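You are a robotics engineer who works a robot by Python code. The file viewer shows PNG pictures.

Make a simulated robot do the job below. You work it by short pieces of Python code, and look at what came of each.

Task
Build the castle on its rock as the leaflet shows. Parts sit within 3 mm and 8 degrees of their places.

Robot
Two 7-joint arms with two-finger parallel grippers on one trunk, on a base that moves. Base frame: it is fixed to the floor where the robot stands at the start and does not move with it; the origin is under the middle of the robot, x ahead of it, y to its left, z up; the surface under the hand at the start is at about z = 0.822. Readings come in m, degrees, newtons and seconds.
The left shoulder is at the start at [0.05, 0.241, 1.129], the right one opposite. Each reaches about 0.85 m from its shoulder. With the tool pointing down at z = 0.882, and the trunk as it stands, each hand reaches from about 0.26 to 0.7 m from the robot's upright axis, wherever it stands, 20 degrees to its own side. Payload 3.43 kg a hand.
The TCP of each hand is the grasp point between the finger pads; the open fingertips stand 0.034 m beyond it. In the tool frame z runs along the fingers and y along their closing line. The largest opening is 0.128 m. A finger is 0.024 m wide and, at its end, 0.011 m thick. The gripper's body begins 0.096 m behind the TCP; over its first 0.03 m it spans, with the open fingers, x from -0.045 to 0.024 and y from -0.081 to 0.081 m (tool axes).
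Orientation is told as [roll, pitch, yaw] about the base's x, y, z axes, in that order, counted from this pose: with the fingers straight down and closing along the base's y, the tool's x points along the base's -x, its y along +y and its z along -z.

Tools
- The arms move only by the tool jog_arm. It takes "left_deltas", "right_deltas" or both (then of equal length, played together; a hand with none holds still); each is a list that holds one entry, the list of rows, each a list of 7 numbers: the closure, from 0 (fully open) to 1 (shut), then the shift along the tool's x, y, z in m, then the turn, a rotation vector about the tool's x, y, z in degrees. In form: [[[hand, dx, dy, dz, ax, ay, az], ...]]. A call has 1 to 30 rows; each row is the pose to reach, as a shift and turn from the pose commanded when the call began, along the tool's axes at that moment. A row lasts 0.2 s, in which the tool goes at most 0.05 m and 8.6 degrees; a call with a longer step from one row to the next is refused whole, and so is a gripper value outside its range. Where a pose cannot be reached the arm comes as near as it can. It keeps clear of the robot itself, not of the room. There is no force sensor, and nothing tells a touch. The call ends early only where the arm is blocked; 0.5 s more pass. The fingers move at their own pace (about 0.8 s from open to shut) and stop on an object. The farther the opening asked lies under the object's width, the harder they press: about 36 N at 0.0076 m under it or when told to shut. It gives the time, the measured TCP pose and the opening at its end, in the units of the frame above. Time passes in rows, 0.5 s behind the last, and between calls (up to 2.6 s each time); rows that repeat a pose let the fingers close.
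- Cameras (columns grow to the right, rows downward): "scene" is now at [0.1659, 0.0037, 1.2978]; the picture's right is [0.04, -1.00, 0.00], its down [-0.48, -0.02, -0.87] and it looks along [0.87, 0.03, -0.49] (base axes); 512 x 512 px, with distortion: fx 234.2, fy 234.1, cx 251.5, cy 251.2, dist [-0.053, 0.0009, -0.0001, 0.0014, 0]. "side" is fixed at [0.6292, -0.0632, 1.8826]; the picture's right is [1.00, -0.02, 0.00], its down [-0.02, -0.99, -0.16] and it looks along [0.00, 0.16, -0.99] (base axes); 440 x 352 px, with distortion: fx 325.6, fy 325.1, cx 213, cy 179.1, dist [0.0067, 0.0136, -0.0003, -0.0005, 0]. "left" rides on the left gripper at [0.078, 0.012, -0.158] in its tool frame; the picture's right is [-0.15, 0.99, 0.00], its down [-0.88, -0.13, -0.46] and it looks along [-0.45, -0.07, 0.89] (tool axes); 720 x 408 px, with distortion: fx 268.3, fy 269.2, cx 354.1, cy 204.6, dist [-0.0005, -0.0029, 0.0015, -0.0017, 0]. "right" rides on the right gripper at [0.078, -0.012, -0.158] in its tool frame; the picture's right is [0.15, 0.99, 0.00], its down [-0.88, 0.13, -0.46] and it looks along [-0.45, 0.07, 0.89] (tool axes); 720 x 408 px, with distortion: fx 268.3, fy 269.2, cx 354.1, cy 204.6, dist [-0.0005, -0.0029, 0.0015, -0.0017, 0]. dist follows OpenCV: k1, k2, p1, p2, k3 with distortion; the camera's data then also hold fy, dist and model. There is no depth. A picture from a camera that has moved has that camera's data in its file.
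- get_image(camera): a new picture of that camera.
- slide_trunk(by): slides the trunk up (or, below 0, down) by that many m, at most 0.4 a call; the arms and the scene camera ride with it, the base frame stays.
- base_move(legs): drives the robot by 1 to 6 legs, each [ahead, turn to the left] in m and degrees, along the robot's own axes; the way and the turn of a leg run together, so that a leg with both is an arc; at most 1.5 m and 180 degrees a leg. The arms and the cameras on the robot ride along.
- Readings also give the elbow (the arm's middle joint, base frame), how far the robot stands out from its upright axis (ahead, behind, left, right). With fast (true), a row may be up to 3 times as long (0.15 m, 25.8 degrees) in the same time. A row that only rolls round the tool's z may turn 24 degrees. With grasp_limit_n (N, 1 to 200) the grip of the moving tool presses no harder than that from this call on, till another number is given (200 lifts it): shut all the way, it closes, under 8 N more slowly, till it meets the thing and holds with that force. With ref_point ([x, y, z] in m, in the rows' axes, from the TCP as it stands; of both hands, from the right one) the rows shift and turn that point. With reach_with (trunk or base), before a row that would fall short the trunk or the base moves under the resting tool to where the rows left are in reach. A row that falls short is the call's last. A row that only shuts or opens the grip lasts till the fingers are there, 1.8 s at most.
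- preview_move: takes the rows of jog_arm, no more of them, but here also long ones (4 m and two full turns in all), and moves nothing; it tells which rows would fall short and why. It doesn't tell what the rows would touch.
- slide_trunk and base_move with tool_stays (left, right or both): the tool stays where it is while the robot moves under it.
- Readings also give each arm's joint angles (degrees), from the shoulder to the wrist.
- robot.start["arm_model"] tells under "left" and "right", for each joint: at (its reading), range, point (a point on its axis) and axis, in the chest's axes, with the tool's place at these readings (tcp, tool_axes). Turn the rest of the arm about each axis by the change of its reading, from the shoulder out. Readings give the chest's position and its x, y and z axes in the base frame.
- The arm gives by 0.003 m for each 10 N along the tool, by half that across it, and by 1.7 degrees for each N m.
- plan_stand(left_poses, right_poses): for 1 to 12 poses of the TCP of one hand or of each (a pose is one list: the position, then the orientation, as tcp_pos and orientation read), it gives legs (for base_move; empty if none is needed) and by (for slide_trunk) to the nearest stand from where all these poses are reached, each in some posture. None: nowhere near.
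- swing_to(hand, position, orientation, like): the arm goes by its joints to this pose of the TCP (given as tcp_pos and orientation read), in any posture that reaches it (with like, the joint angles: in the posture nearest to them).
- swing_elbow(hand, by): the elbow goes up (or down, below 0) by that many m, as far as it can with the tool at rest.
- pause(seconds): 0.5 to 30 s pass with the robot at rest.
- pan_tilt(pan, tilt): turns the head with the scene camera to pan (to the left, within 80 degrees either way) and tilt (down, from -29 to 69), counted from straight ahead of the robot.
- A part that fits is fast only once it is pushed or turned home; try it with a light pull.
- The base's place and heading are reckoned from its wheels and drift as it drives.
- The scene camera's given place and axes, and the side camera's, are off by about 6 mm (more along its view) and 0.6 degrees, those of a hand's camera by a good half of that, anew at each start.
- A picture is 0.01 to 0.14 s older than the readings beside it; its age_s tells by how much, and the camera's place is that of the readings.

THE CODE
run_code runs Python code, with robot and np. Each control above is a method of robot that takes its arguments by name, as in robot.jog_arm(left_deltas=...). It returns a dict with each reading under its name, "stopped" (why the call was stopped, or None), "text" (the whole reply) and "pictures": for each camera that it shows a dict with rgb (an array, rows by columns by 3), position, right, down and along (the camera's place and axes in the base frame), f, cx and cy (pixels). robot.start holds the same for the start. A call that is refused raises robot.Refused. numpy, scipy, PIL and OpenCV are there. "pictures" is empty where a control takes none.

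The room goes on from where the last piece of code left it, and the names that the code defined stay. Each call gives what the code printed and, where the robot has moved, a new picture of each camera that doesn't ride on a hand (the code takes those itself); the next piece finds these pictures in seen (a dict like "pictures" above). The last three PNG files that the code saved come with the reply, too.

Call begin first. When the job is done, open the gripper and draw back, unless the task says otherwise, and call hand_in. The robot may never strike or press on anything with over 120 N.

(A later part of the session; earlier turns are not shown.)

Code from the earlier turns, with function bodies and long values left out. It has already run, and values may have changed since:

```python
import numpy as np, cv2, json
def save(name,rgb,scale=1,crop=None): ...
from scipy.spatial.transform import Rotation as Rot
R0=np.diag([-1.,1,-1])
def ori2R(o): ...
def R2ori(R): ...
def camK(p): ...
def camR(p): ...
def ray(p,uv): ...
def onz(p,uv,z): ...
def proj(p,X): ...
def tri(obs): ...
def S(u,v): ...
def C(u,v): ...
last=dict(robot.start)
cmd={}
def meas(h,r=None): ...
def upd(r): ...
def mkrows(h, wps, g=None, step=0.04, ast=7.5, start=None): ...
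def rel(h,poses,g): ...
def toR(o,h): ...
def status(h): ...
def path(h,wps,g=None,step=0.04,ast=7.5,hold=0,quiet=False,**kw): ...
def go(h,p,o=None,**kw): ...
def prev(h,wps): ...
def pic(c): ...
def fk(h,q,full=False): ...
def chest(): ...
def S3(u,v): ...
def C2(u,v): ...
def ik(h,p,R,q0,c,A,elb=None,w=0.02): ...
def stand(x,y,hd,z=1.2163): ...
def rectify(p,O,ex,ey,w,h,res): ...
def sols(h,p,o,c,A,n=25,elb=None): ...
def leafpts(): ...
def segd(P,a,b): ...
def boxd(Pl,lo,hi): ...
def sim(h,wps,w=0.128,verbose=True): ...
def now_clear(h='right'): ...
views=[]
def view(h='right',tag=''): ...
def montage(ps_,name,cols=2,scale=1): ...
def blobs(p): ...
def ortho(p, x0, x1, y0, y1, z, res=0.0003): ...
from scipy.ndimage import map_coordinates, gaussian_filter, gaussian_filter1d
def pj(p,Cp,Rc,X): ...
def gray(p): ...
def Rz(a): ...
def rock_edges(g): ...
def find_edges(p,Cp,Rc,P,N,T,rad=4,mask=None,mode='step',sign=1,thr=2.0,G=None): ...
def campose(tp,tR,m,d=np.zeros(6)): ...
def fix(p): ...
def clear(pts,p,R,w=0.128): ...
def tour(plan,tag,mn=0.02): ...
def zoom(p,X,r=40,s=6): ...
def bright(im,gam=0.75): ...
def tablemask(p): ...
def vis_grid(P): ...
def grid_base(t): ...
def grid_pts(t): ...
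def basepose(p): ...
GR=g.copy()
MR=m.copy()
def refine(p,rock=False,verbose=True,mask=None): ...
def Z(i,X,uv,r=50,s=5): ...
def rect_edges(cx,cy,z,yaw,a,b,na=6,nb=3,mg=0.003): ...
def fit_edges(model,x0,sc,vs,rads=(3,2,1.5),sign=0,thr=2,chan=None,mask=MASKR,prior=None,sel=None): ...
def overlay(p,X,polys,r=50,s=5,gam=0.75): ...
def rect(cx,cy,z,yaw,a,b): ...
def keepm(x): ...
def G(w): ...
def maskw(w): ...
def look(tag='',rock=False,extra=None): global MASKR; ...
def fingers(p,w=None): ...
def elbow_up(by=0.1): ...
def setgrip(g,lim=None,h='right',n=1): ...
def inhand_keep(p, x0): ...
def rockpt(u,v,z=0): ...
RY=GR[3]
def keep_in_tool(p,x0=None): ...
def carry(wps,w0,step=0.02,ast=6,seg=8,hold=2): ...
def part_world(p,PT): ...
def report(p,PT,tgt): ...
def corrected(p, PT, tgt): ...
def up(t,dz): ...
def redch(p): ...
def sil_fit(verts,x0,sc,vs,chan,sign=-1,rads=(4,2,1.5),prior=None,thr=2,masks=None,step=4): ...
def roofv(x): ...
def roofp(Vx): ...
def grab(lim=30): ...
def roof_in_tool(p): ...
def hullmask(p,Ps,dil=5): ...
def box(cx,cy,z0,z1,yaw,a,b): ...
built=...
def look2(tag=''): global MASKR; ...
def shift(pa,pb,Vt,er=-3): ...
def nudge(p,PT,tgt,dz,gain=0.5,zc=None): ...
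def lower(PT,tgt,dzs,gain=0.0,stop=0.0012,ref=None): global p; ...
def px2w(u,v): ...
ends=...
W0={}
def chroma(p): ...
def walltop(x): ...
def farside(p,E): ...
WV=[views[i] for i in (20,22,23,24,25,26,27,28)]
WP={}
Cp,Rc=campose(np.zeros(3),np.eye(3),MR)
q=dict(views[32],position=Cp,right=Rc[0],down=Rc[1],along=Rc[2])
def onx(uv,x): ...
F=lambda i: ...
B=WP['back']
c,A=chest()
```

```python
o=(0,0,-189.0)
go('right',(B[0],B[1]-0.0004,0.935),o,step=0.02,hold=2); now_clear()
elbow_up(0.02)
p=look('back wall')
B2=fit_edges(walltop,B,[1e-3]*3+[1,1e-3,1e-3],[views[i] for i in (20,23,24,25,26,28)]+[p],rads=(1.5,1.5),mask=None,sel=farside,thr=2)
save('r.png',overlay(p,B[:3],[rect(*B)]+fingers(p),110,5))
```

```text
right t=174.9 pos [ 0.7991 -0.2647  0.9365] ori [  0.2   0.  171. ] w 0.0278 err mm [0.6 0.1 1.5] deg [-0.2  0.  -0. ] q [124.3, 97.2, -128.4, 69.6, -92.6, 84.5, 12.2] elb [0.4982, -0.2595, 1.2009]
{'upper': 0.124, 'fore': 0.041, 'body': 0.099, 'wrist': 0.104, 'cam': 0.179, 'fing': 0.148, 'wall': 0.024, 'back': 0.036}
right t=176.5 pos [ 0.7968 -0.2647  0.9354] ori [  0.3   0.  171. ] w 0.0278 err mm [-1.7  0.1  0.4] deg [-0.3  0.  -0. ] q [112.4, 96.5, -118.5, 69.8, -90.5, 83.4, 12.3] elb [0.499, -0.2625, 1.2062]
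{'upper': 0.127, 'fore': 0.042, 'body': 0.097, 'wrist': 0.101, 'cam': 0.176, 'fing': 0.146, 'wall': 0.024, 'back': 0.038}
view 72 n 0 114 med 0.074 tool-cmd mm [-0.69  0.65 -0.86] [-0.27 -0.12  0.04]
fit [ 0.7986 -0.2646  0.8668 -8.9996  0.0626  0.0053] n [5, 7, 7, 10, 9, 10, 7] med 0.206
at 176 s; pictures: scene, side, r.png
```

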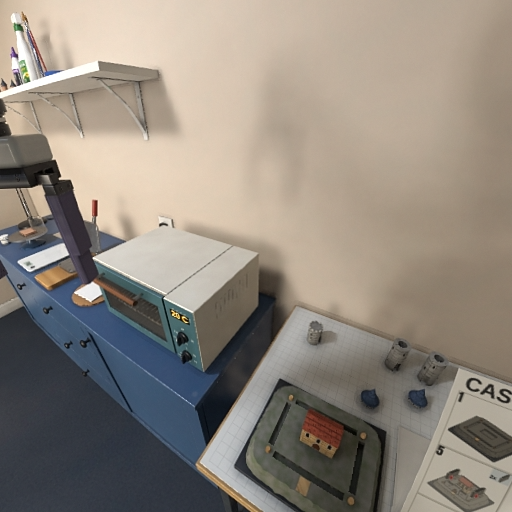

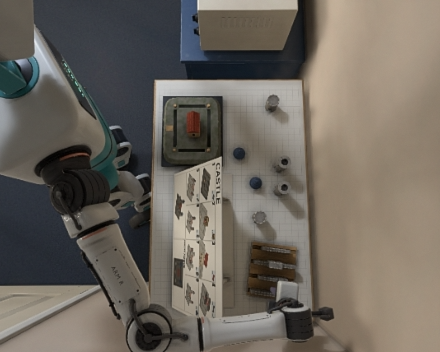

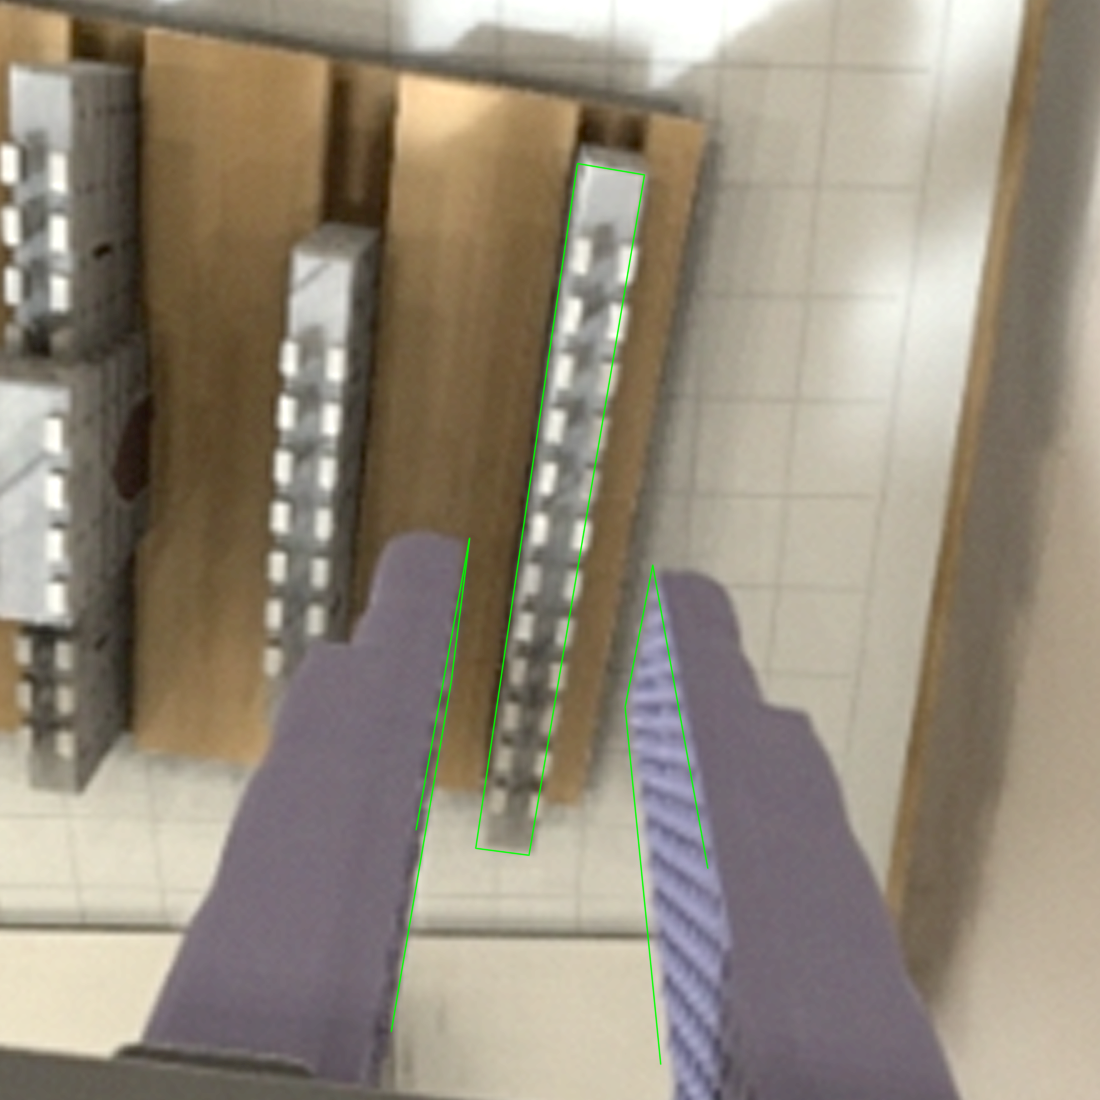

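```python
go('right',(B2[0]+0.0004,B2[1]-0.0005,0.905),o,step=0.012,hold=1); now_clear()
go('right',(B2[0]+0.0004,B2[1]-0.0005,0.882),o,step=0.01,hold=2); now_clear()
p1=look('wall pre')
w0=grab(30); p2=look('wall gripped')
def wall_in_tool(p,L,x0,pz=3e-4):
    tp,tR=p['tool']
    def mod(x):
        E=walltop([0,0,0,0,L,0.0052]); R=tR@R0@Rot.from_rotvec(x[3:6],degrees=True).as_matrix()
        return E[0]@R.T+tp+tR@x[:3],E[1]@R.T,E[2]@R.T
    return fit_edges(mod,x0,[1e-3]*3+[1]*3,[p],rads=(2,1.5),mask=None,prior=[2e-3,2e-3,pz,.1,.2,1])
tp,tR=p2['tool']; x0=np.r_[tR.T@(B2[:3]-tp),Rot.from_matrix((tR@R0).T@Rz(B2[3]-180)).as_rotvec(degrees=True)]; print(x0)
wall_in_tool(p2,B2[4],x0)
carry([(cmd['right'][0]+[0,0,0.02],None)],w0,step=0.006); p3=look('wall lifted'); wall_in_tool(p3,B2[4],x0)
montage([overlay(q,B2[:3],[rect(*B2)]+fingers(q),110,3) for q in (p1,p2,p3)],'m.png',cols=3)
```

```text
right t=177.4 pos [ 0.7998 -0.2647  0.9054] ori [  0.3   0.1 171.1] w 0.0278 err mm [0.8 0.4 0.4] deg [-0.3 -0.1  0.1] q [109.0, 94.9, -122.4, 68.1, -86.7, 76.9, 11.7] elb [0.5035, -0.2574, 1.2069]
{'upper': 0.123, 'fore': 0.029, 'body': 0.103, 'wrist': 0.104, 'cam': 0.179, 'fing': 0.163, 'wall': 0.024, 'back': 0.036}
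right t=178.5 pos [ 0.8003 -0.2647  0.8819] ori [  0.3   0.1 171.1] w 0.0278 err mm [ 1.3  0.4 -0.1] deg [-0.3 -0.1  0.1] q [106.0, 92.9, -125.6, 66.2, -82.9, 71.7, 10.8] elb [0.516, -0.2559, 1.2112]
{'upper': 0.119, 'fore': 0.019, 'body': 0.111, 'wrist': 0.104, 'cam': 0.179, 'fing': 0.175, 'wall': 0.024, 'back': 0.035}
view 73 n 0 86 med 0.046 tool-cmd mm [1.15 0.11 0.28] [-0.3  -0.12  0.07]
right t=180.7 pos [ 0.8003 -0.2647  0.8819] ori [  0.2   0.2 171.1] w 0.0096 err mm [ 1.3  0.4 -0.1] deg [-0.2 -0.2  0.1] q [106.0, 92.9, -125.6, 66.2, -82.9, 71.6, 10.8] elb [0.514, -0.2538, 1.2096]
view 74 n 0 85 med 0.047 tool-cmd mm [1.03 0.1  0.32] [-0.28 -0.16  0.05]
[-0.0015 -0.0002  0.0155 -0.2477 -0.1985 -0.0531]
fit [-0.0015 -0.0004  0.0156 -0.2484 -0.1774  0.063 ] n [10] med 0.033
right t=182.0 pos [ 0.7989 -0.2649  0.9036] ori [  0.2   0.1 171.1] w 0.0096 err mm [-0.1  0.2  1.6] deg [-0.2 -0.1  0.1] q [107.4, 94.5, -121.7, 67.8, -86.1, 76.1, 11.6] elb [0.5077, -0.2559, 1.2095]
view 75 n 0 104 med 0.064 tool-cmd mm [0.49 0.47 0.59] [-0.28 -0.12  0.06]
fit [-0.0016 -0.0004  0.0155 -0.2483 -0.1871  0.1776] n [10] med 0.054
at 182 s; pictures: scene, side, m.png
```

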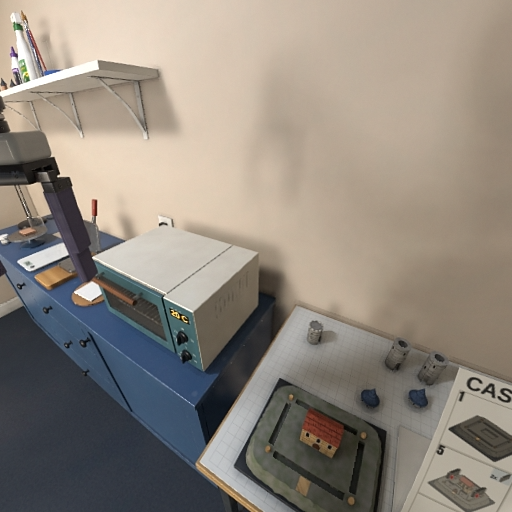

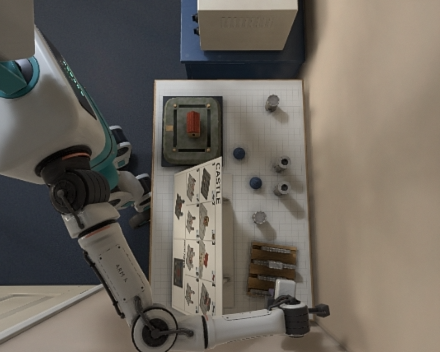

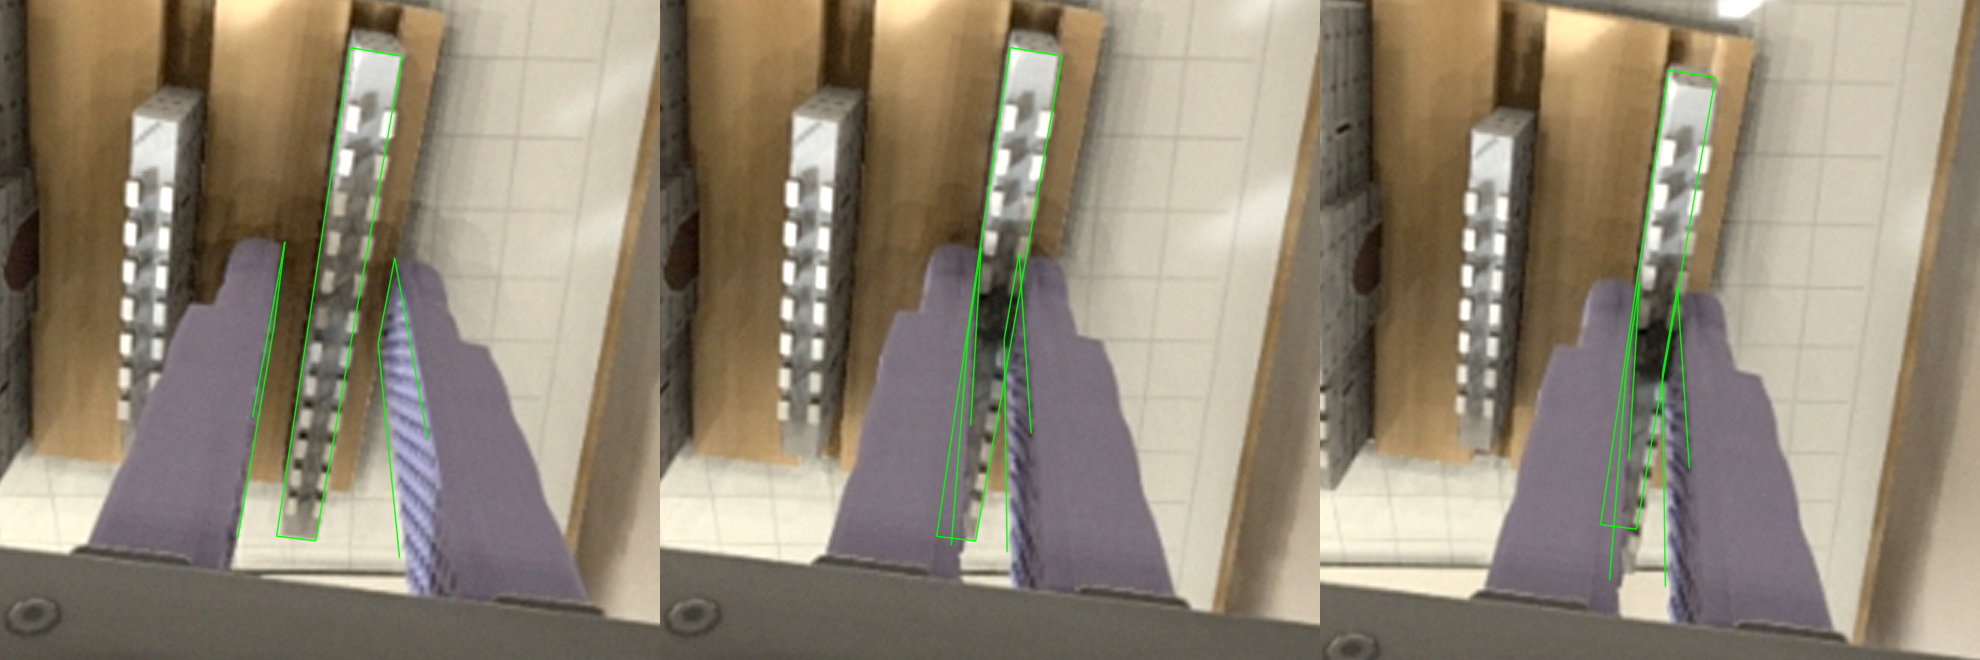

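```python
HW=0.042
def wallPT(x,pitch): 
    R=R0@Rot.from_rotvec([0,pitch,0],degrees=True).as_matrix(); return (np.array(x)+R@np.array([0,0,-HW]),R)
WT=wallPT([-0.0015,-0.0001,0.0155],-0.19)
held=box(0,0,0,HW+0.005,0,0.063,0.005)@WT[1].T+WT[0]
tw=(rockpt(0.055,0),Rz(RY-90))
wps=[((B2[0],B2[1],0.97),o),((0.80,-0.15,1.01),(0,0,-160)),((0.80,0.0,1.01),(0,0,-120)),((0.80,0.22,1.01),(0,0,RY-90)),((0.72,0.262,1.0),(0,0,RY-90)),((tw[0][0],tw[0][1],0.99),(0,0,RY-90))]
m_,e=sim('right',wps,w=0.01)
if m_>0.02 and e<1e-3:
    ok=carry(wps,w0,step=0.022); now_clear()
    p=look2('wall over slot'); shift(p3,p,held,-1); report(p,WT,tw); save('r.png',p['rgb'],2)
```

```text
sim q [ 105.   41. -107.  115.  -82.   79.   13.] err 0.0 elb [ 0.6591 -0.0316  1.2804] {'upper': 0.111, 'fore': 0.039, 'body': 0.054, 'wrist': 0.103, 'cam': 0.131, 'fing': 0.117, 'wall': 0.023, 'back': 0.033}
right t=191.9 pos [0.6221 0.2625 0.99  ] ori [  0.   -0.3 -91.6] w 0.0096 err mm [0.4 0.7 0. ] deg [-0.3  0.   0. ] q [103.5, 41.0, -105.5, 115.2, -83.5, 80.1, 13.2] elb [0.6614, -0.0305, 1.2762]
{'upper': 0.122, 'fore': 0.105, 'body': 0.101, 'wrist': 0.12, 'cam': 0.183, 'fing': 0.135, 'wall': 0.28, 'back': 0.249}
view 76 n 58 255 med 0.055 tool-cmd mm [-0.09  0.6   0.04] [-0.16 -0.09  0.01]
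   in-hand shift px [-0.1709 -0.3946] cc 0.75
   part-target mm [-0.14 -1.19 70.9 ] deg [-0.35 -0.09  0.01]
at 192 s; pictures: scene, side, r.png
```

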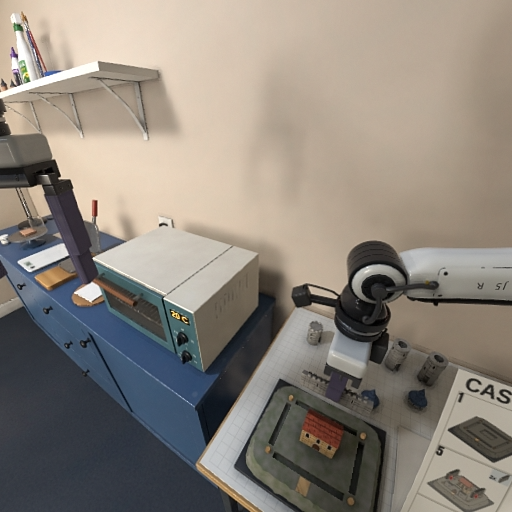

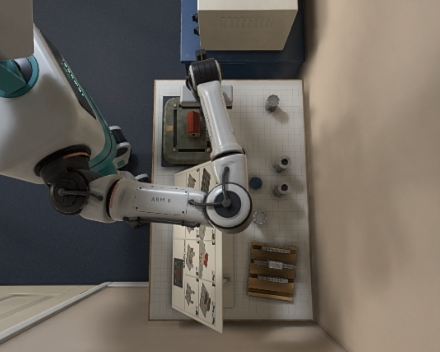

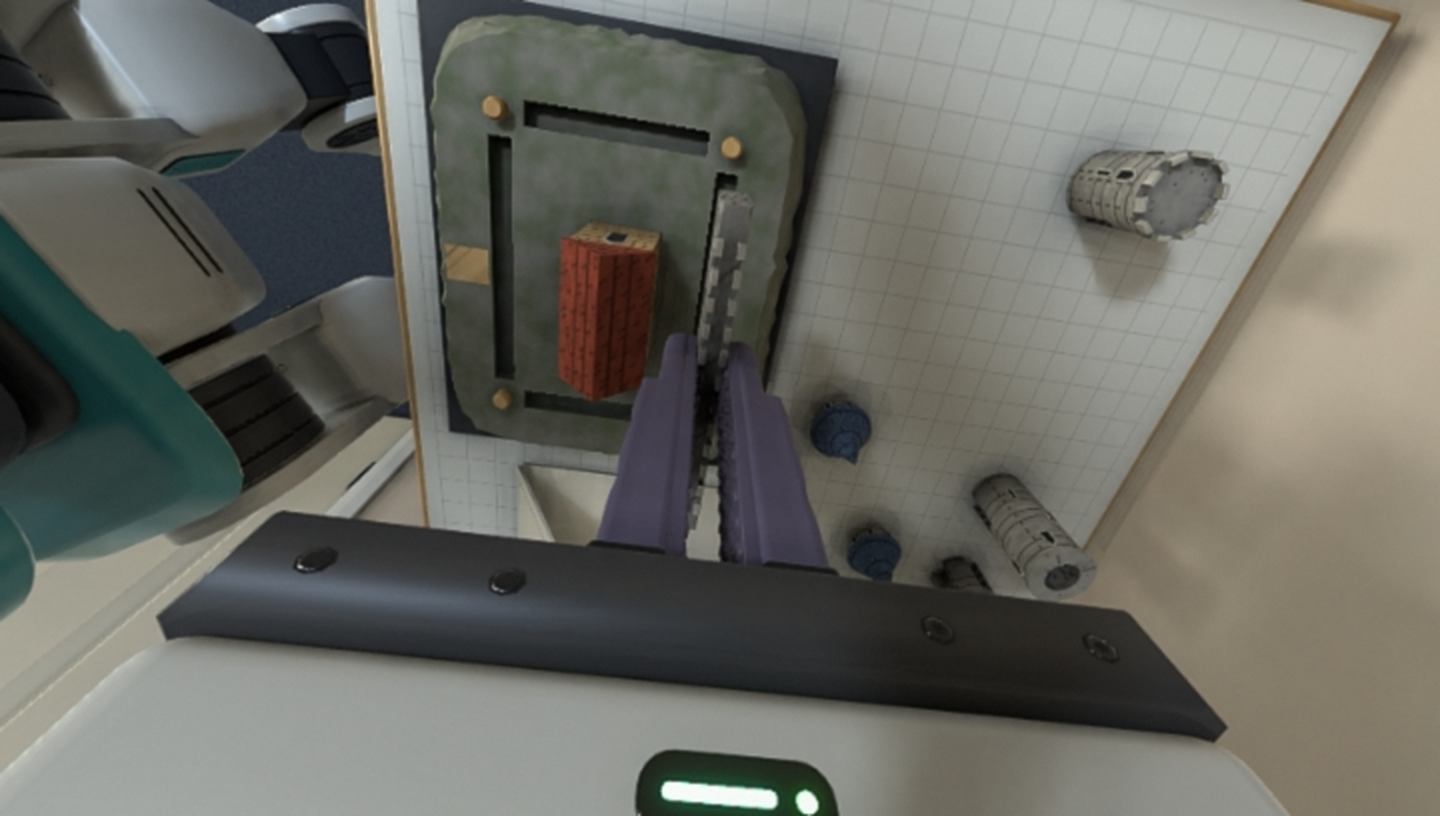

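```python
go('right',*nudge(p,WT,tw,0.025,0.8),step=0.012,hold=2,quiet=True); p=look2(); report(p,WT,tw); pw=p
lower(WT,tw,[0.012,0.008,0.006],gain=0.6,ref=pw)
wall_in_tool(p,B2[4],x0)
tp,tR=p['tool']; Hv=box(0,0,0,HW,0,0.063,0.005)@(tR@WT[1]).T+tp+tR@WT[0]
save('r.png',overlay(p,rockpt(0.055,0.05),[rect(*tw[0],RY,0.0055,0.0635),Hv[:5],Hv[5:]],45,11))
```

```text
view 77 n 57 251 med 0.054 tool-cmd mm [-0.28 -0.08  0.37] [-0.04  0.12  0.06]
   part-target mm [-0.43 -0.8  25.37] deg [0.05 0.2  0.05]
view 78 n 55 238 med 0.052 tool-cmd mm [-0.47  0.25 -0.09] [0.03 0.22 0.1 ]
 dz 12.0 w 0.0096
   part-target mm [-0.46  0.08 11.91] deg [0.08 0.18 0.06]
   in-hand shift px [-0.0194  0.0173] cc 0.99
view 79 n 55 239 med 0.047 tool-cmd mm [ 0.24  0.35 -0.69] [0.02 0.38 0.11]
 dz 8.0 w 0.0096
   part-target mm [0.37 0.12 7.31] deg [0.02 0.23 0.04]
   in-hand shift px [0.0133 0.0558] cc 0.98
view 80 n 55 236 med 0.047 tool-cmd mm [ 0.57  0.55 -0.62] [-0.16 -0.17  0.13]
 dz 6.0 w 0.0096
   part-target mm [1.03 0.07 5.39] deg [-0.17 -0.46  0.03]
   in-hand shift px [0.0676 0.0408] cc 0.97
fit [-0.0025 -0.0006  0.0154 -0.2471 -0.1814  0.0393] n [6] med 0.041
at 196 s; pictures: scene, side, r.png
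```

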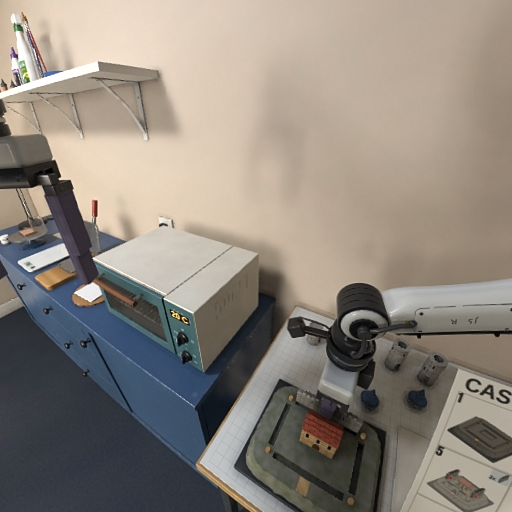

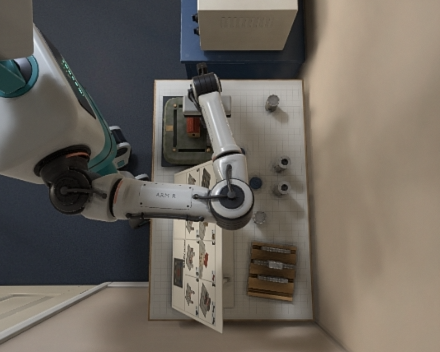

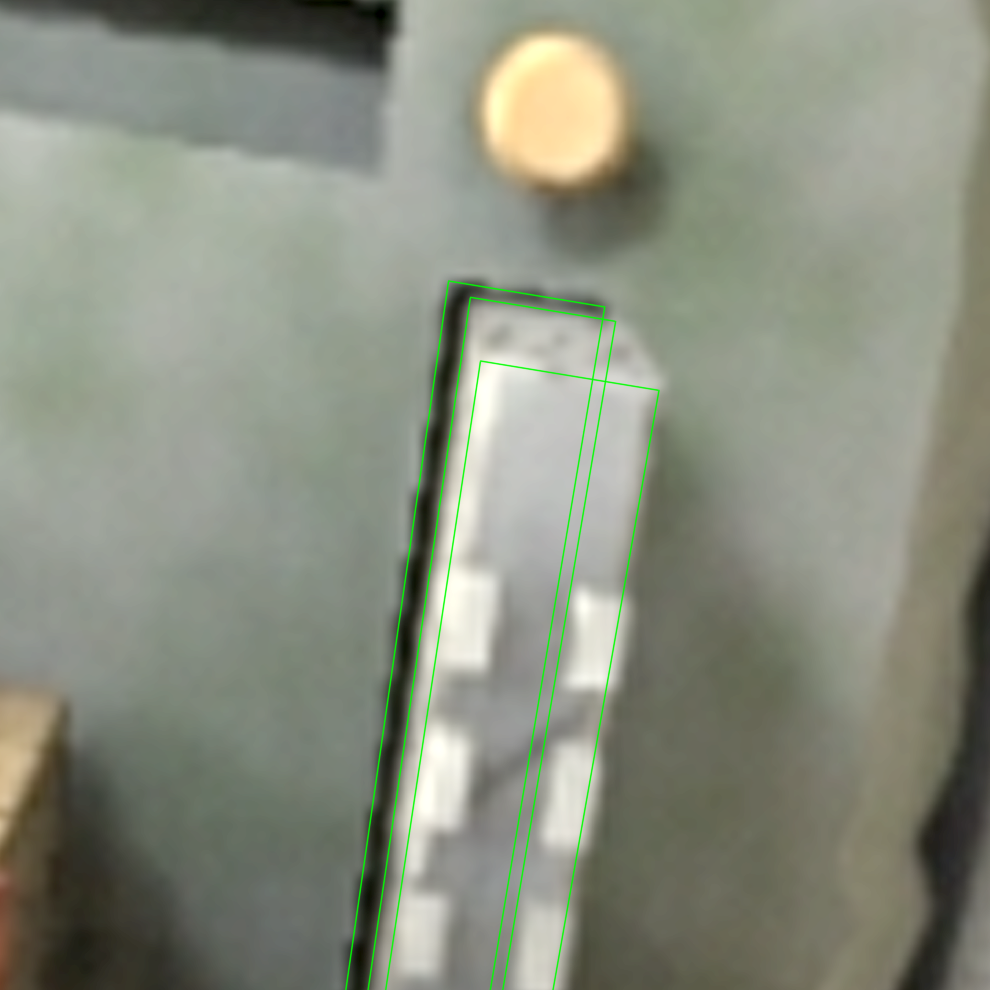

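```python
def nudge(p,PT,tgt,dz,gain=0.5,rg=0.0):
    X,R=part_world(p,PT); e=tgt[0]-X; rv=Rot.from_matrix(tgt[1]@R.T).as_rotvec()*rg
    dR=Rot.from_rotvec(rv).as_matrix(); cp,cR=p['cmd']
    ref=cp+cR@PT[0]+np.array([e[0]*gain,e[1]*gain,0]); ref[2]=tgt[0][2]+dz
    cR=dR@cR; return ref-cR@PT[0],cR
def servo(PT,tgt,dz,tol=0.0003,n=6,gain=0.6,atol=0.4):
    global p
    for i in range(n):
        X,R=part_world(p,PT); e=(tgt[0]-X)[:2]; rv=Rot.from_matrix(tgt[1]@R.T).as_rotvec(degrees=True)
        if np.abs(e).max()<tol and abs(X[2]-tgt[0][2]-dz)<0.0015 and np.abs(rv).max()<atol: return True
        go('right',*nudge(p,PT,tgt,dz,gain,0.4 if np.abs(rv).max()>atol*0.7 else 0),hold=1,quiet=True,step=0.01); p=look2(); report(p,PT,tgt)
    return False
print(servo(WT,tw,0.005))
lower(WT,tw,[0.002,-0.001,-0.004,-0.007,-0.009,-0.011,-0.013],ref=pw)
save('r.png',overlay(p,rockpt(0.055,0.03),[rect(*tw[0],RY,0.0055,0.0635)],70,7))
```

```text
view 81 n 56 237 med 0.048 tool-cmd mm [0.02 0.21 0.14] [-0.22 -0.36  0.19]
   part-target mm [ 0.04 -0.38  5.14] deg [-0.16 -0.46  0.07]
view 82 n 56 232 med 0.048 tool-cmd mm [ 0.36 -0.12 -0.21] [-0.08  0.18  0.22]
   part-target mm [-0.18 -0.34  4.79] deg [0.04 0.26 0.08]
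view 83 n 56 236 med 0.046 tool-cmd mm [ 0.15 -0.31 -0.19] [-0.09  0.14  0.21]
   part-target mm [-0.24 -0.33  4.82] deg [0.04 0.23 0.07]
view 84 n 57 237 med 0.047 tool-cmd mm [ 1.02  0.02 -0.4 ] [-0.09  0.15  0.21]
   part-target mm [0.76 0.19 4.6 ] deg [0.03 0.23 0.06]
view 85 n 55 228 med 0.044 tool-cmd mm [ 0.06  0.55 -0.65] [-0.1   0.11  0.2 ]
   part-target mm [-0.61  0.61  4.35] deg [0.03 0.19 0.06]
view 86 n 55 236 med 0.043 tool-cmd mm [ 0.23  0.14 -0.83] [-0.09  0.12  0.22]
   part-target mm [-0.09 -0.17  4.18] deg [0.03 0.2  0.07]
False
view 87 n 55 234 med 0.045 tool-cmd mm [ 0.19 -0.19 -0.26] [-0.12  0.15  0.21]
 dz 2.0 w 0.0096
   part-target mm [-0.15 -0.52  1.75] deg [0.01 0.23 0.07]
   in-hand shift px [-0.0047  0.103 ] cc 0.98
view 88 n 57 229 med 0.048 tool-cmd mm [ 0.17 -0.25 -0.64] [-0.13  0.17  0.21]
 dz -1.0 w 0.0096
   part-target mm [-0.2  -0.59 -1.64] deg [-0.    0.26  0.07]
   in-hand shift px [0.0081 0.1085] cc 0.97
view 89 n 56 224 med 0.047 tool-cmd mm [ 0.22 -0.05 -0.47] [-0.09  0.15  0.2 ]
 dz -4.0 w 0.0096
   part-target mm [-0.12 -0.35 -4.47] deg [0.03 0.23 0.06]
   in-hand shift px [0.0164 0.042 ] cc 0.97
view 90 n 57 224 med 0.044 tool-cmd mm [ 0.21  0.04 -0.45] [-0.09  0.14  0.21]
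 dz -7.0 w 0.0096
   part-target mm [-0.13 -0.26 -7.45] deg [0.03 0.23 0.07]
   in-hand shift px [0.0196 0.0491] cc 0.97
view 91 n 56 223 med 0.048 tool-cmd mm [ 0.22  0.06 -0.37] [-0.09  0.14  0.22]
 dz -9.0 w 0.0096
   part-target mm [-0.11 -0.24 -9.37] deg [0.04 0.22 0.07]
   in-hand shift px [0.0183 0.0414] cc 0.97
view 92 n 56 226 med 0.046 tool-cmd mm [0.19 0.16 0.44] [-0.11  0.12  0.22]
 dz -11.0 w 0.0096
   part-target mm [ -0.12  -0.16 -10.55] deg [0.02 0.21 0.07]
   in-hand shift px [0.026 0.019] cc 0.97
view 93 n 56 223 med 0.046 tool-cmd mm [0.14 0.19 2.42] [-0.11  0.06  0.22]
 dz -13.0 w 0.0096
   part-target mm [ -0.11  -0.13 -10.57] deg [0.01 0.15 0.07]
   in-hand shift px [0.0256 0.0322] cc 0.97
contact
at 202 s; pictures: scene, side, r.png
```

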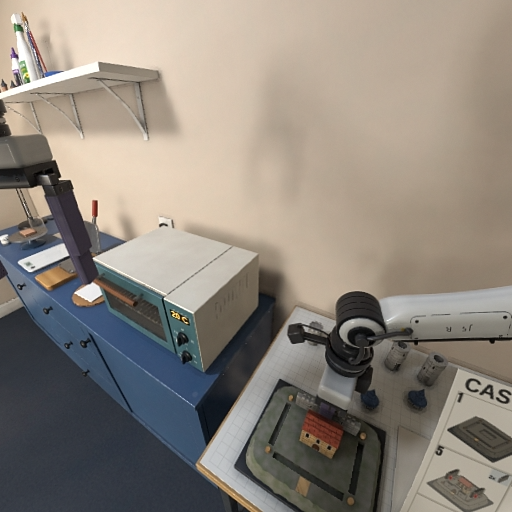

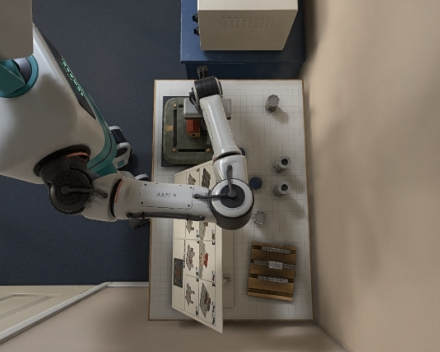

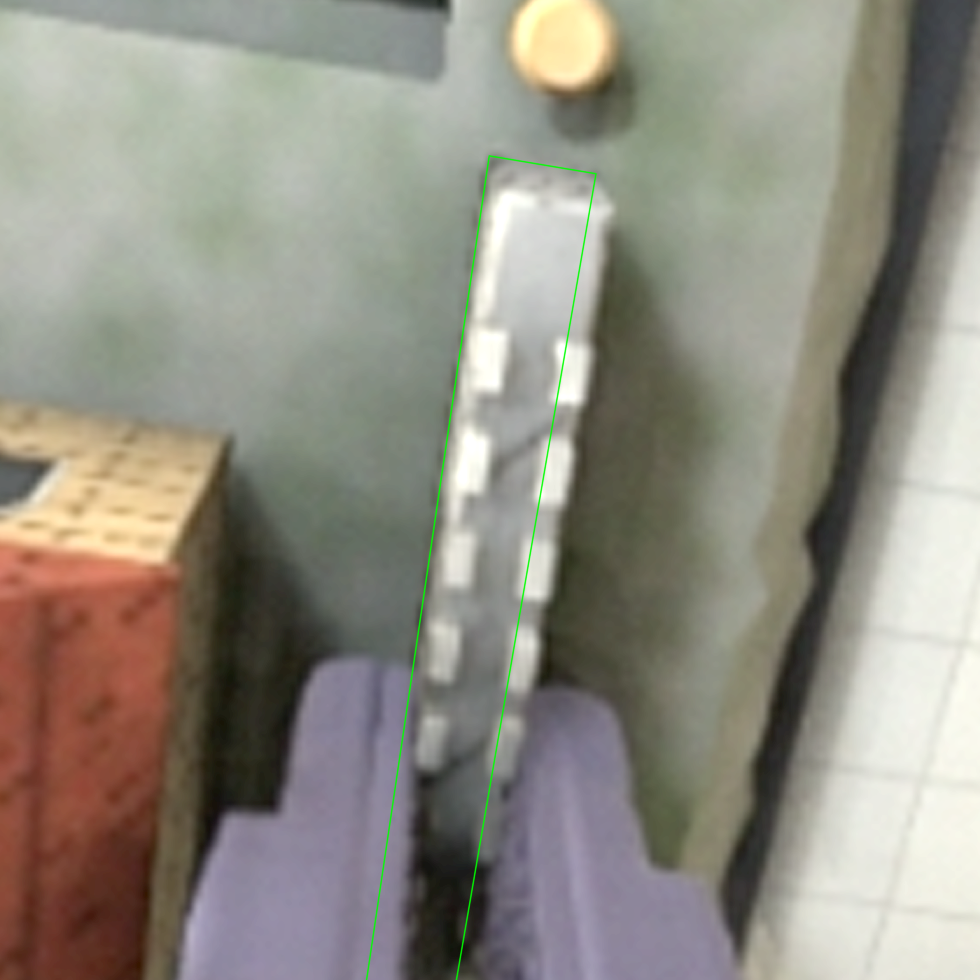

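```python
go('right',*nudge(p,WT,tw,-0.0108,0),hold=1,quiet=True)
setgrip(G(0.017),n=2); held=None
go('right',cmd['right'][0]+[0,0,0.08],step=0.015,hold=2)
ZW=0.8932
built.append(box(*tw[0][:2],GR[2],ZW+0.004,RY,0.005,0.063))
p=look2('back placed')
save('r.png',overlay(p,rockpt(0.03,0.0,0.02),[rect(*tw[0][:2],ZW,RY,0.005,0.063)],110,4))
Bg=WP['gate']
wps=[((0.72,0.262,1.0),(0,0,RY-90)),((0.80,0.20,1.0),(0,0,-90)),((0.80,-0.05,0.99),(0,0,-130)),((0.80,-0.16,0.98),(0,0,-189)),((Bg[0],Bg[1],0.945),(0,0,-189))]
m_,e=sim('right',wps,w=0.035)
if m_>0.02 and e<1e-3:
    path('right',wps,g=G(0.034),hold=2); now_clear()
    p=look('gate above'); save('r2.png',overlay(p,Bg[:3],[rect(*Bg)]+fingers(p),110,4))
    sim('right',[((Bg[0],Bg[1],0.89),(0,0,-189))],w=0.035)
```

```text
right t=203.7 pos [0.6222 0.2626 0.9087] ori [ -0.2   0.2 -91.5] w 0.0175 err mm [ 0.5 -0.3  0.4] deg [-0.1  0.1  0.3] q [94.9, 39.4, -111.2, 113.0, -93.4, 71.7, 14.3] elb [0.6637, -0.019, 1.2382]
right t=205.4 pos [0.6218 0.2648 0.9871] ori [ -0.2   0.2 -91.5] w 0.0175 err mm [ 0.1  1.9 -1.2] deg [-0.1  0.1  0.3] q [103.8, 41.0, -106.1, 114.9, -83.2, 79.2, 12.7] elb [0.6588, -0.0316, 1.2785]
view 94 n 55 250 med 0.067 tool-cmd mm [ 0.28  0.78 -0.43] [-0.07  0.11  0.22]
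sim q [ 105.   91. -113.   79.  -89.   83.   26.] err 0.0 elb [ 0.5221 -0.247   1.2195] {'upper': 0.107, 'fore': 0.057, 'body': 0.051, 'wrist': 0.104, 'cam': 0.125, 'fing': 0.105, 'wall': 0.058, 'back': 0.023}
right t=210.6 pos [ 0.8125 -0.178   0.9456] ori [  0.    0.1 171. ] w 0.0343 err mm [0.1 0.4 0.6] deg [-0.  -0.1 -0. ] q [97.7, 91.3, -104.6, 79.5, -89.0, 83.1, 26.6] elb [0.5209, -0.246, 1.2179]
{'upper': 0.119, 'fore': 0.058, 'body': 0.107, 'wrist': 0.115, 'cam': 0.189, 'fing': 0.155, 'wall': 0.062, 'back': 0.023}
view 95 n 0 150 med 0.082 tool-cmd mm [-0.9   0.28  0.8 ] [-0.08 -0.09 -0.06]
sim q [  92.   89. -110.   77.  -86.   72.   26.] err 0.0 elb [ 0.5323 -0.2409  1.2158] {'upper': 0.11, 'fore': 0.03, 'body': 0.108, 'wrist': 0.114, 'cam': 0.189, 'fing': 0.166, 'wall': 0.065, 'back': 0.023}
at 211 s; pictures: scene, side, r.png, r2.png
```

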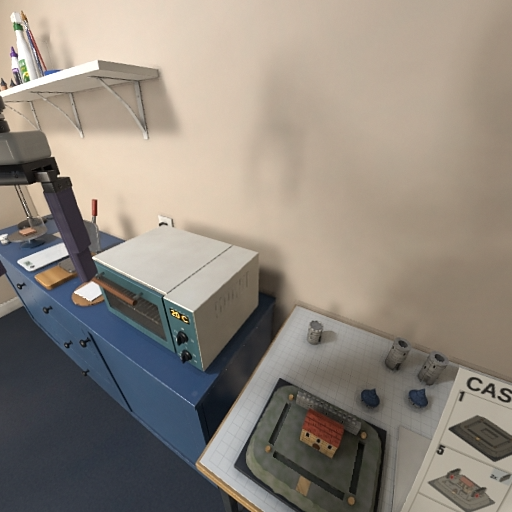

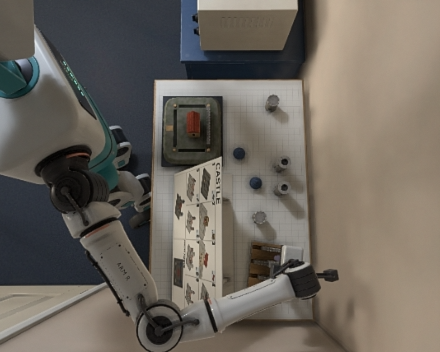

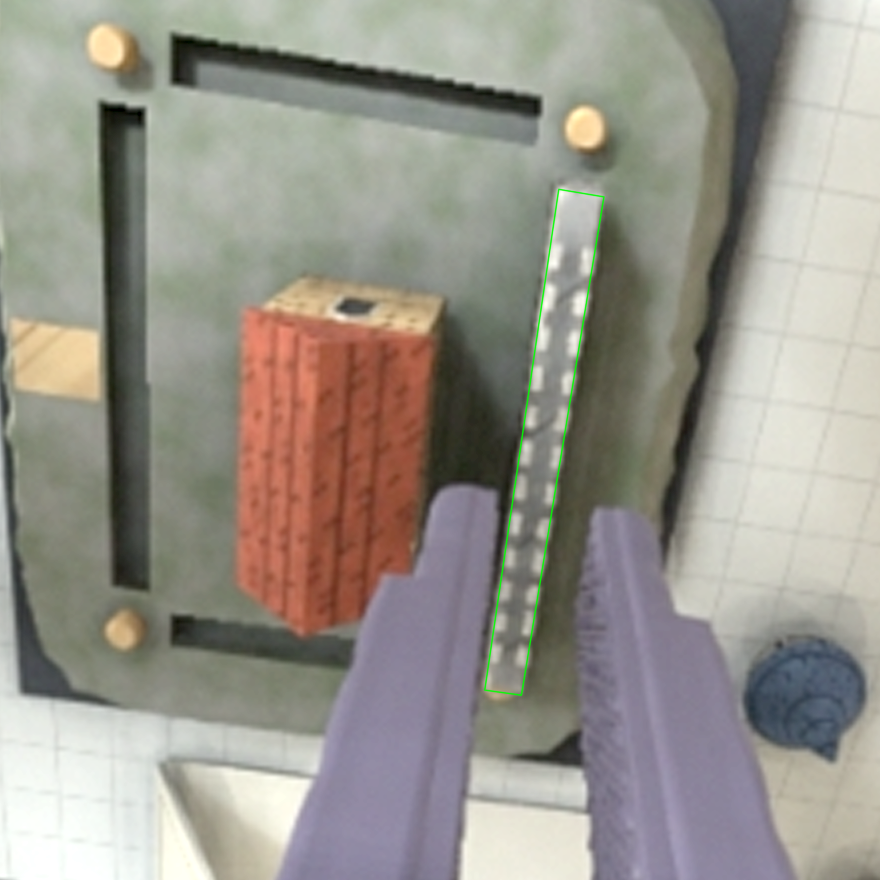

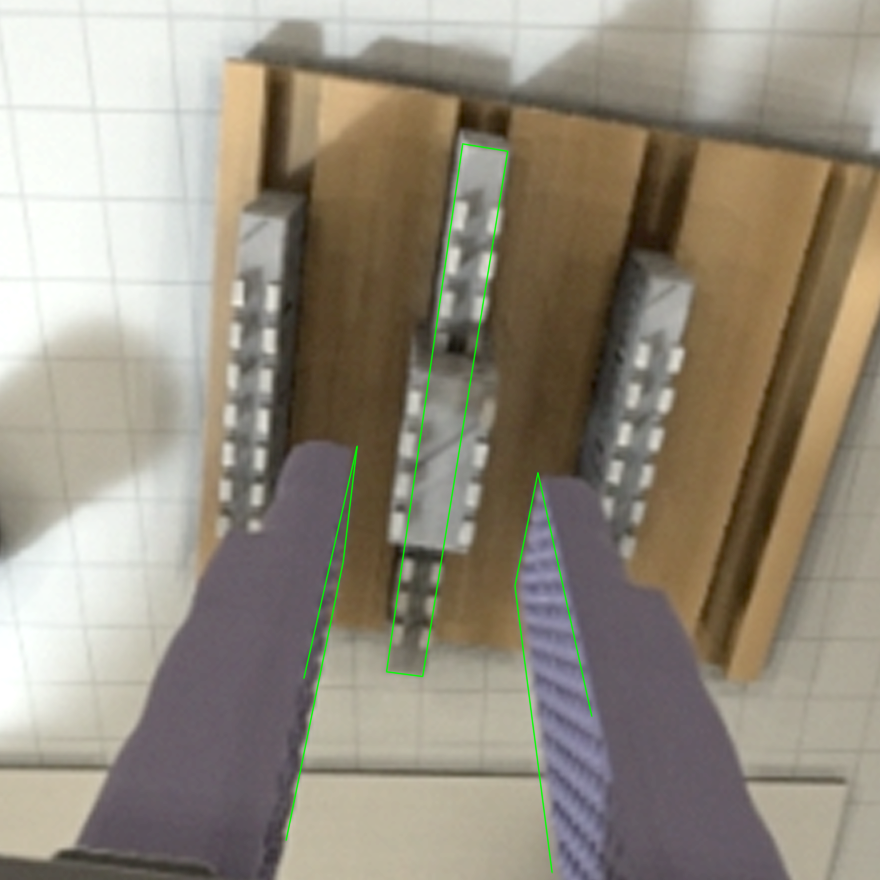

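```python
def pick_wall(Bw,zg,vs,o=(0,0,-189.0),lim=30):
    global p1,p2,p3,w0,x0,WT,held
    Bn=fit_edges(walltop,Bw,[1e-3]*3+[1,1e-3,1e-3],vs+[p],rads=(1.5,1.5),mask=None,sel=farside,thr=2)
    go('right',(Bn[0],Bn[1],zg+0.02),o,step=0.012,hold=1,quiet=True); now_clear()
    go('right',(Bn[0],Bn[1],zg),o,step=0.01,hold=2); now_clear()
    p1=look('wall pre'); w0=grab(lim); p2=look('wall gripped')
    tp,tR=p2['tool']; x0=np.r_[tR.T@(Bn[:3]-tp),Rot.from_matrix((tR@R0).T@Rz(o[2])).as_rotvec(degrees=True)]; print('expected',x0)
    xa=wall_in_tool(p2,Bn[4],x0)
    carry([(cmd['right'][0]+[0,0,0.02],None)],w0,step=0.006); p3=look('wall lifted'); xb=wall_in_tool(p3,Bn[4],x0)
    WT=wallPT([x0[0],-0.0001,x0[2]],x0[4]); held=box(0,0,0,HW+0.005,0,Bn[4],0.005)@WT[1].T+WT[0]
    montage([overlay(q,Bn[:3],[rect(*Bn)]+fingers(q),110,3) for q in (p1,p2,p3)],'m.png',cols=3)
    return Bn
Bg2=pick_wall(Bg,0.886,[views[i] for i in (20,23,24,25,26,28,72)])
```

```text
fit [ 0.8124 -0.1785  0.8669 -8.9051  0.0626  0.0046] n [6, 7, 10, 8, 10, 10, 7, 7] med 0.209
{'upper': 0.113, 'fore': 0.039, 'body': 0.11, 'wrist': 0.115, 'cam': 0.19, 'fing': 0.171, 'wall': 0.067, 'back': 0.022}
right t=212.8 pos [ 0.8125 -0.1775  0.8872] ori [  0.    0.1 171. ] w 0.0343 err mm [0.1 1.  1.2] deg [-0.  -0.1 -0. ] q [90.4, 88.6, -109.1, 76.7, -85.7, 71.8, 25.8] elb [0.5312, -0.2425, 1.2142]
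{'upper': 0.109, 'fore': 0.029, 'body': 0.115, 'wrist': 0.114, 'cam': 0.189, 'fing': 0.18, 'wall': 0.07, 'back': 0.023}
view 96 n 0 114 med 0.072 tool-cmd mm [0.06 0.44 0.19] [-0.13 -0.12 -0.04]
right t=215.0 pos [ 0.8126 -0.1775  0.8874] ori [  0.    0.1 171. ] w 0.0175 err mm [0.2 1.  1.4] deg [-0.  -0.1 -0. ] q [90.4, 88.6, -109.1, 76.7, -85.7, 71.8, 25.8] elb [0.5312, -0.2425, 1.2142]
view 97 n 0 113 med 0.072 tool-cmd mm [0.1  0.45 0.57] [-0.13 -0.13 -0.03]
expected [-0.0001  0.0004  0.0196 -0.112  -0.1542  0.0282]
fit [-0.0003 -0.0004  0.0199 -0.1126 -0.0848  0.0684] n [12] med 0.06
right t=216.3 pos [ 0.8131 -0.1778  0.9072] ori [  0.    0.2 171. ] w 0.0175 err mm [0.7 0.7 1.2] deg [-0.  -0.2 -0. ] q [92.0, 89.8, -106.6, 77.9, -87.0, 75.7, 26.1] elb [0.5275, -0.2444, 1.2164]
view 98 n 0 117 med 0.087 tool-cmd mm [-0.02 -0.47  0.87] [-0.12 -0.16 -0.05]
fit [-0.0003 -0.0006  0.0198 -0.112  -0.0625  0.2163] n [12] med 0.051
at 216 s; pictures: scene, side, m.png
```

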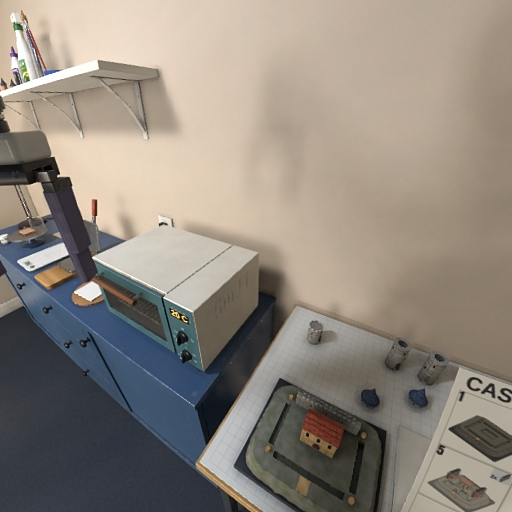

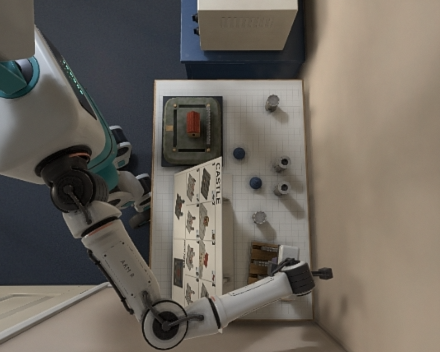

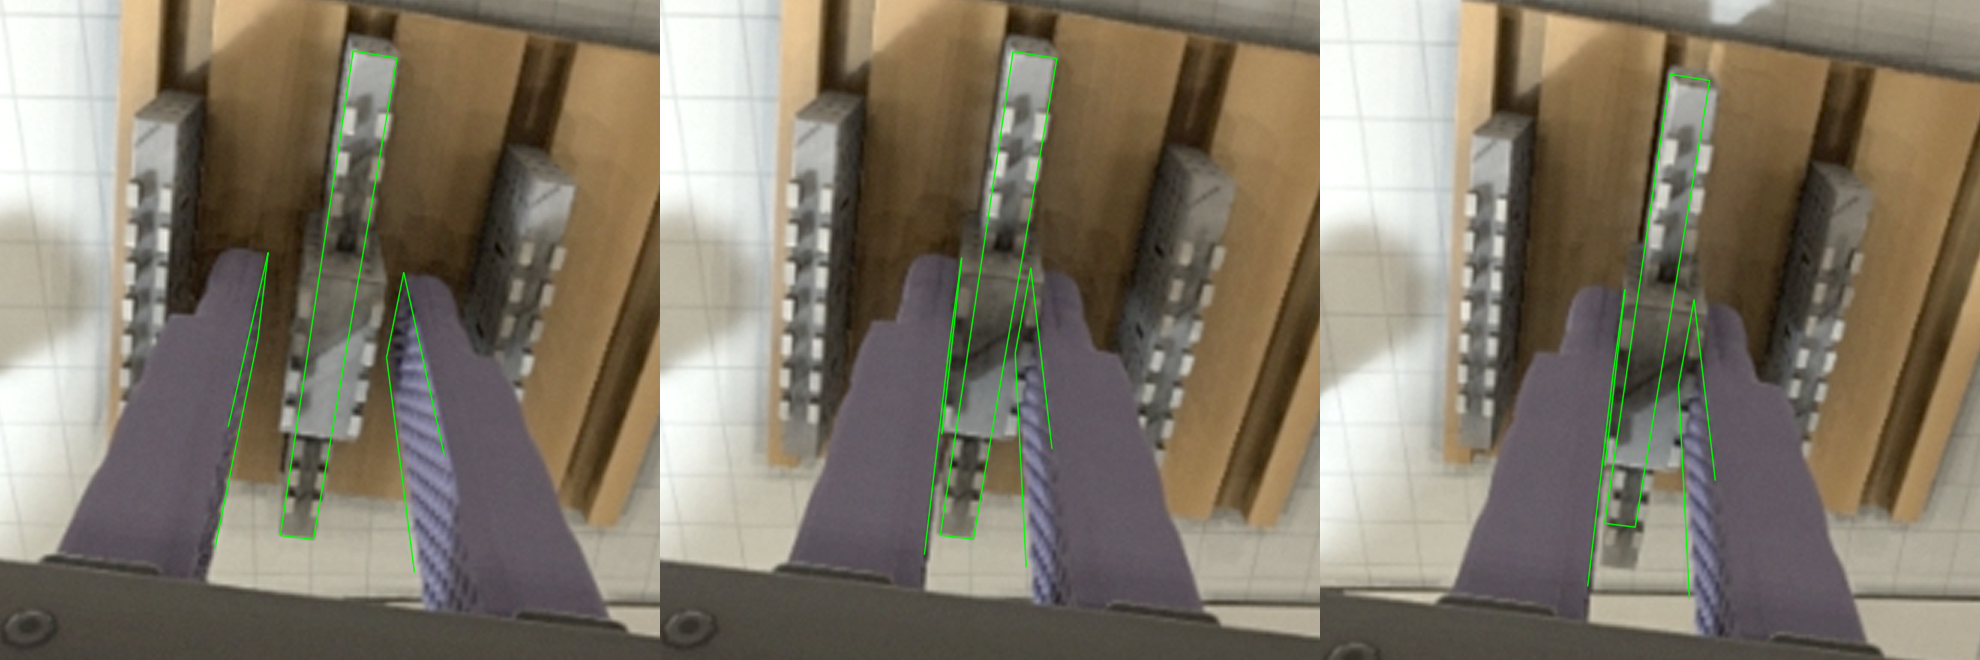

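```python
tw=(rockpt(-0.055,0),Rz(RY-90)); o=(0,0,-189.0)
wps=[((Bg2[0],Bg2[1],0.97),o),((0.80,-0.12,1.015),(0,0,-160)),((0.80,0.0,1.015),(0,0,-120)),((0.80,0.22,1.015),(0,0,RY-90)),((0.72,0.264,1.025),(0,0,RY-90)),((tw[0][0],tw[0][1],1.025),(0,0,RY-90)),((tw[0][0],tw[0][1],0.96),(0,0,RY-90))]
m_,e=sim('right',wps,w=0.018)
if m_>0.02 and e<1e-3:
    ok=carry(wps,w0,step=0.022); now_clear()
    p=look2('gate over slot'); shift(p3,p,held,-1); report(p,WT,tw); pw=p
    if ok:
        go('right',*nudge(p,WT,tw,0.015,0.8,0.5),step=0.012,hold=2,quiet=True); p=look2(); report(p,WT,tw)
        print(servo(WT,tw,0.003,tol=0.00035))
    tp,tR=p['tool']; Hv=box(0,0,0,HW,0,0.063,0.005)@(tR@WT[1]).T+tp+tR@WT[0]
    save('r.png',overlay(p,rockpt(-0.055,0.05),[rect(*tw[0],RY,0.0055,0.0635),Hv[:5],Hv[5:]],45,11))
```

```text
sim q [  94.   34. -100.  130.  -92.   82.   37.] err 0.0 elb [0.6687 0.012  1.2382] {'upper': 0.087, 'fore': 0.048, 'body': 0.055, 'wrist': 0.114, 'cam': 0.134, 'fing': 0.113, 'wall': 0.061, 'back': 0.023}
right t=227.8 pos [0.5125 0.2644 0.9591] ori [ -0.1   0.1 -91.6] w 0.0175 err mm [ 0.8 -0.5 -0.9] deg [0.1 0.1 0. ] q [91.8, 34.0, -98.8, 129.9, -93.8, 83.0, 37.0] elb [0.6718, 0.0119, 1.2344]
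{'upper': 0.084, 'fore': 0.083, 'body': 0.107, 'wrist': 0.145, 'cam': 0.202, 'fing': 0.135, 'wall': 0.32, 'back': 0.359}
view 99 n 21 243 med 0.046 tool-cmd mm [ 0.49  0.16 -0.65] [0.1  0.11 0.06]
   in-hand shift px [ 0.0486 -0.314 ] cc 0.78
   part-target mm [ 0.27  0.08 36.09] deg [-0.06  0.11  0.06]
view 100 n 22 227 med 0.048 tool-cmd mm [ 0.61  0.21 -0.33] [0.04 0.18 0.09]
   part-target mm [ 0.1   0.   14.67] deg [-0.08  0.13  0.06]
view 101 n 22 216 med 0.048 tool-cmd mm [ 0.   -0.22 -0.97] [0.03 0.19 0.07]
   part-target mm [-0.58 -0.44  2.03] deg [-0.1   0.14  0.04]
view 102 n 22 218 med 0.045 tool-cmd mm [ 0.32  0.04 -0.38] [0.05 0.16 0.1 ]
   part-target mm [0.12 0.11 2.62] deg [-0.07  0.11  0.06]
True
at 230 s; pictures: scene, side, r.png
```

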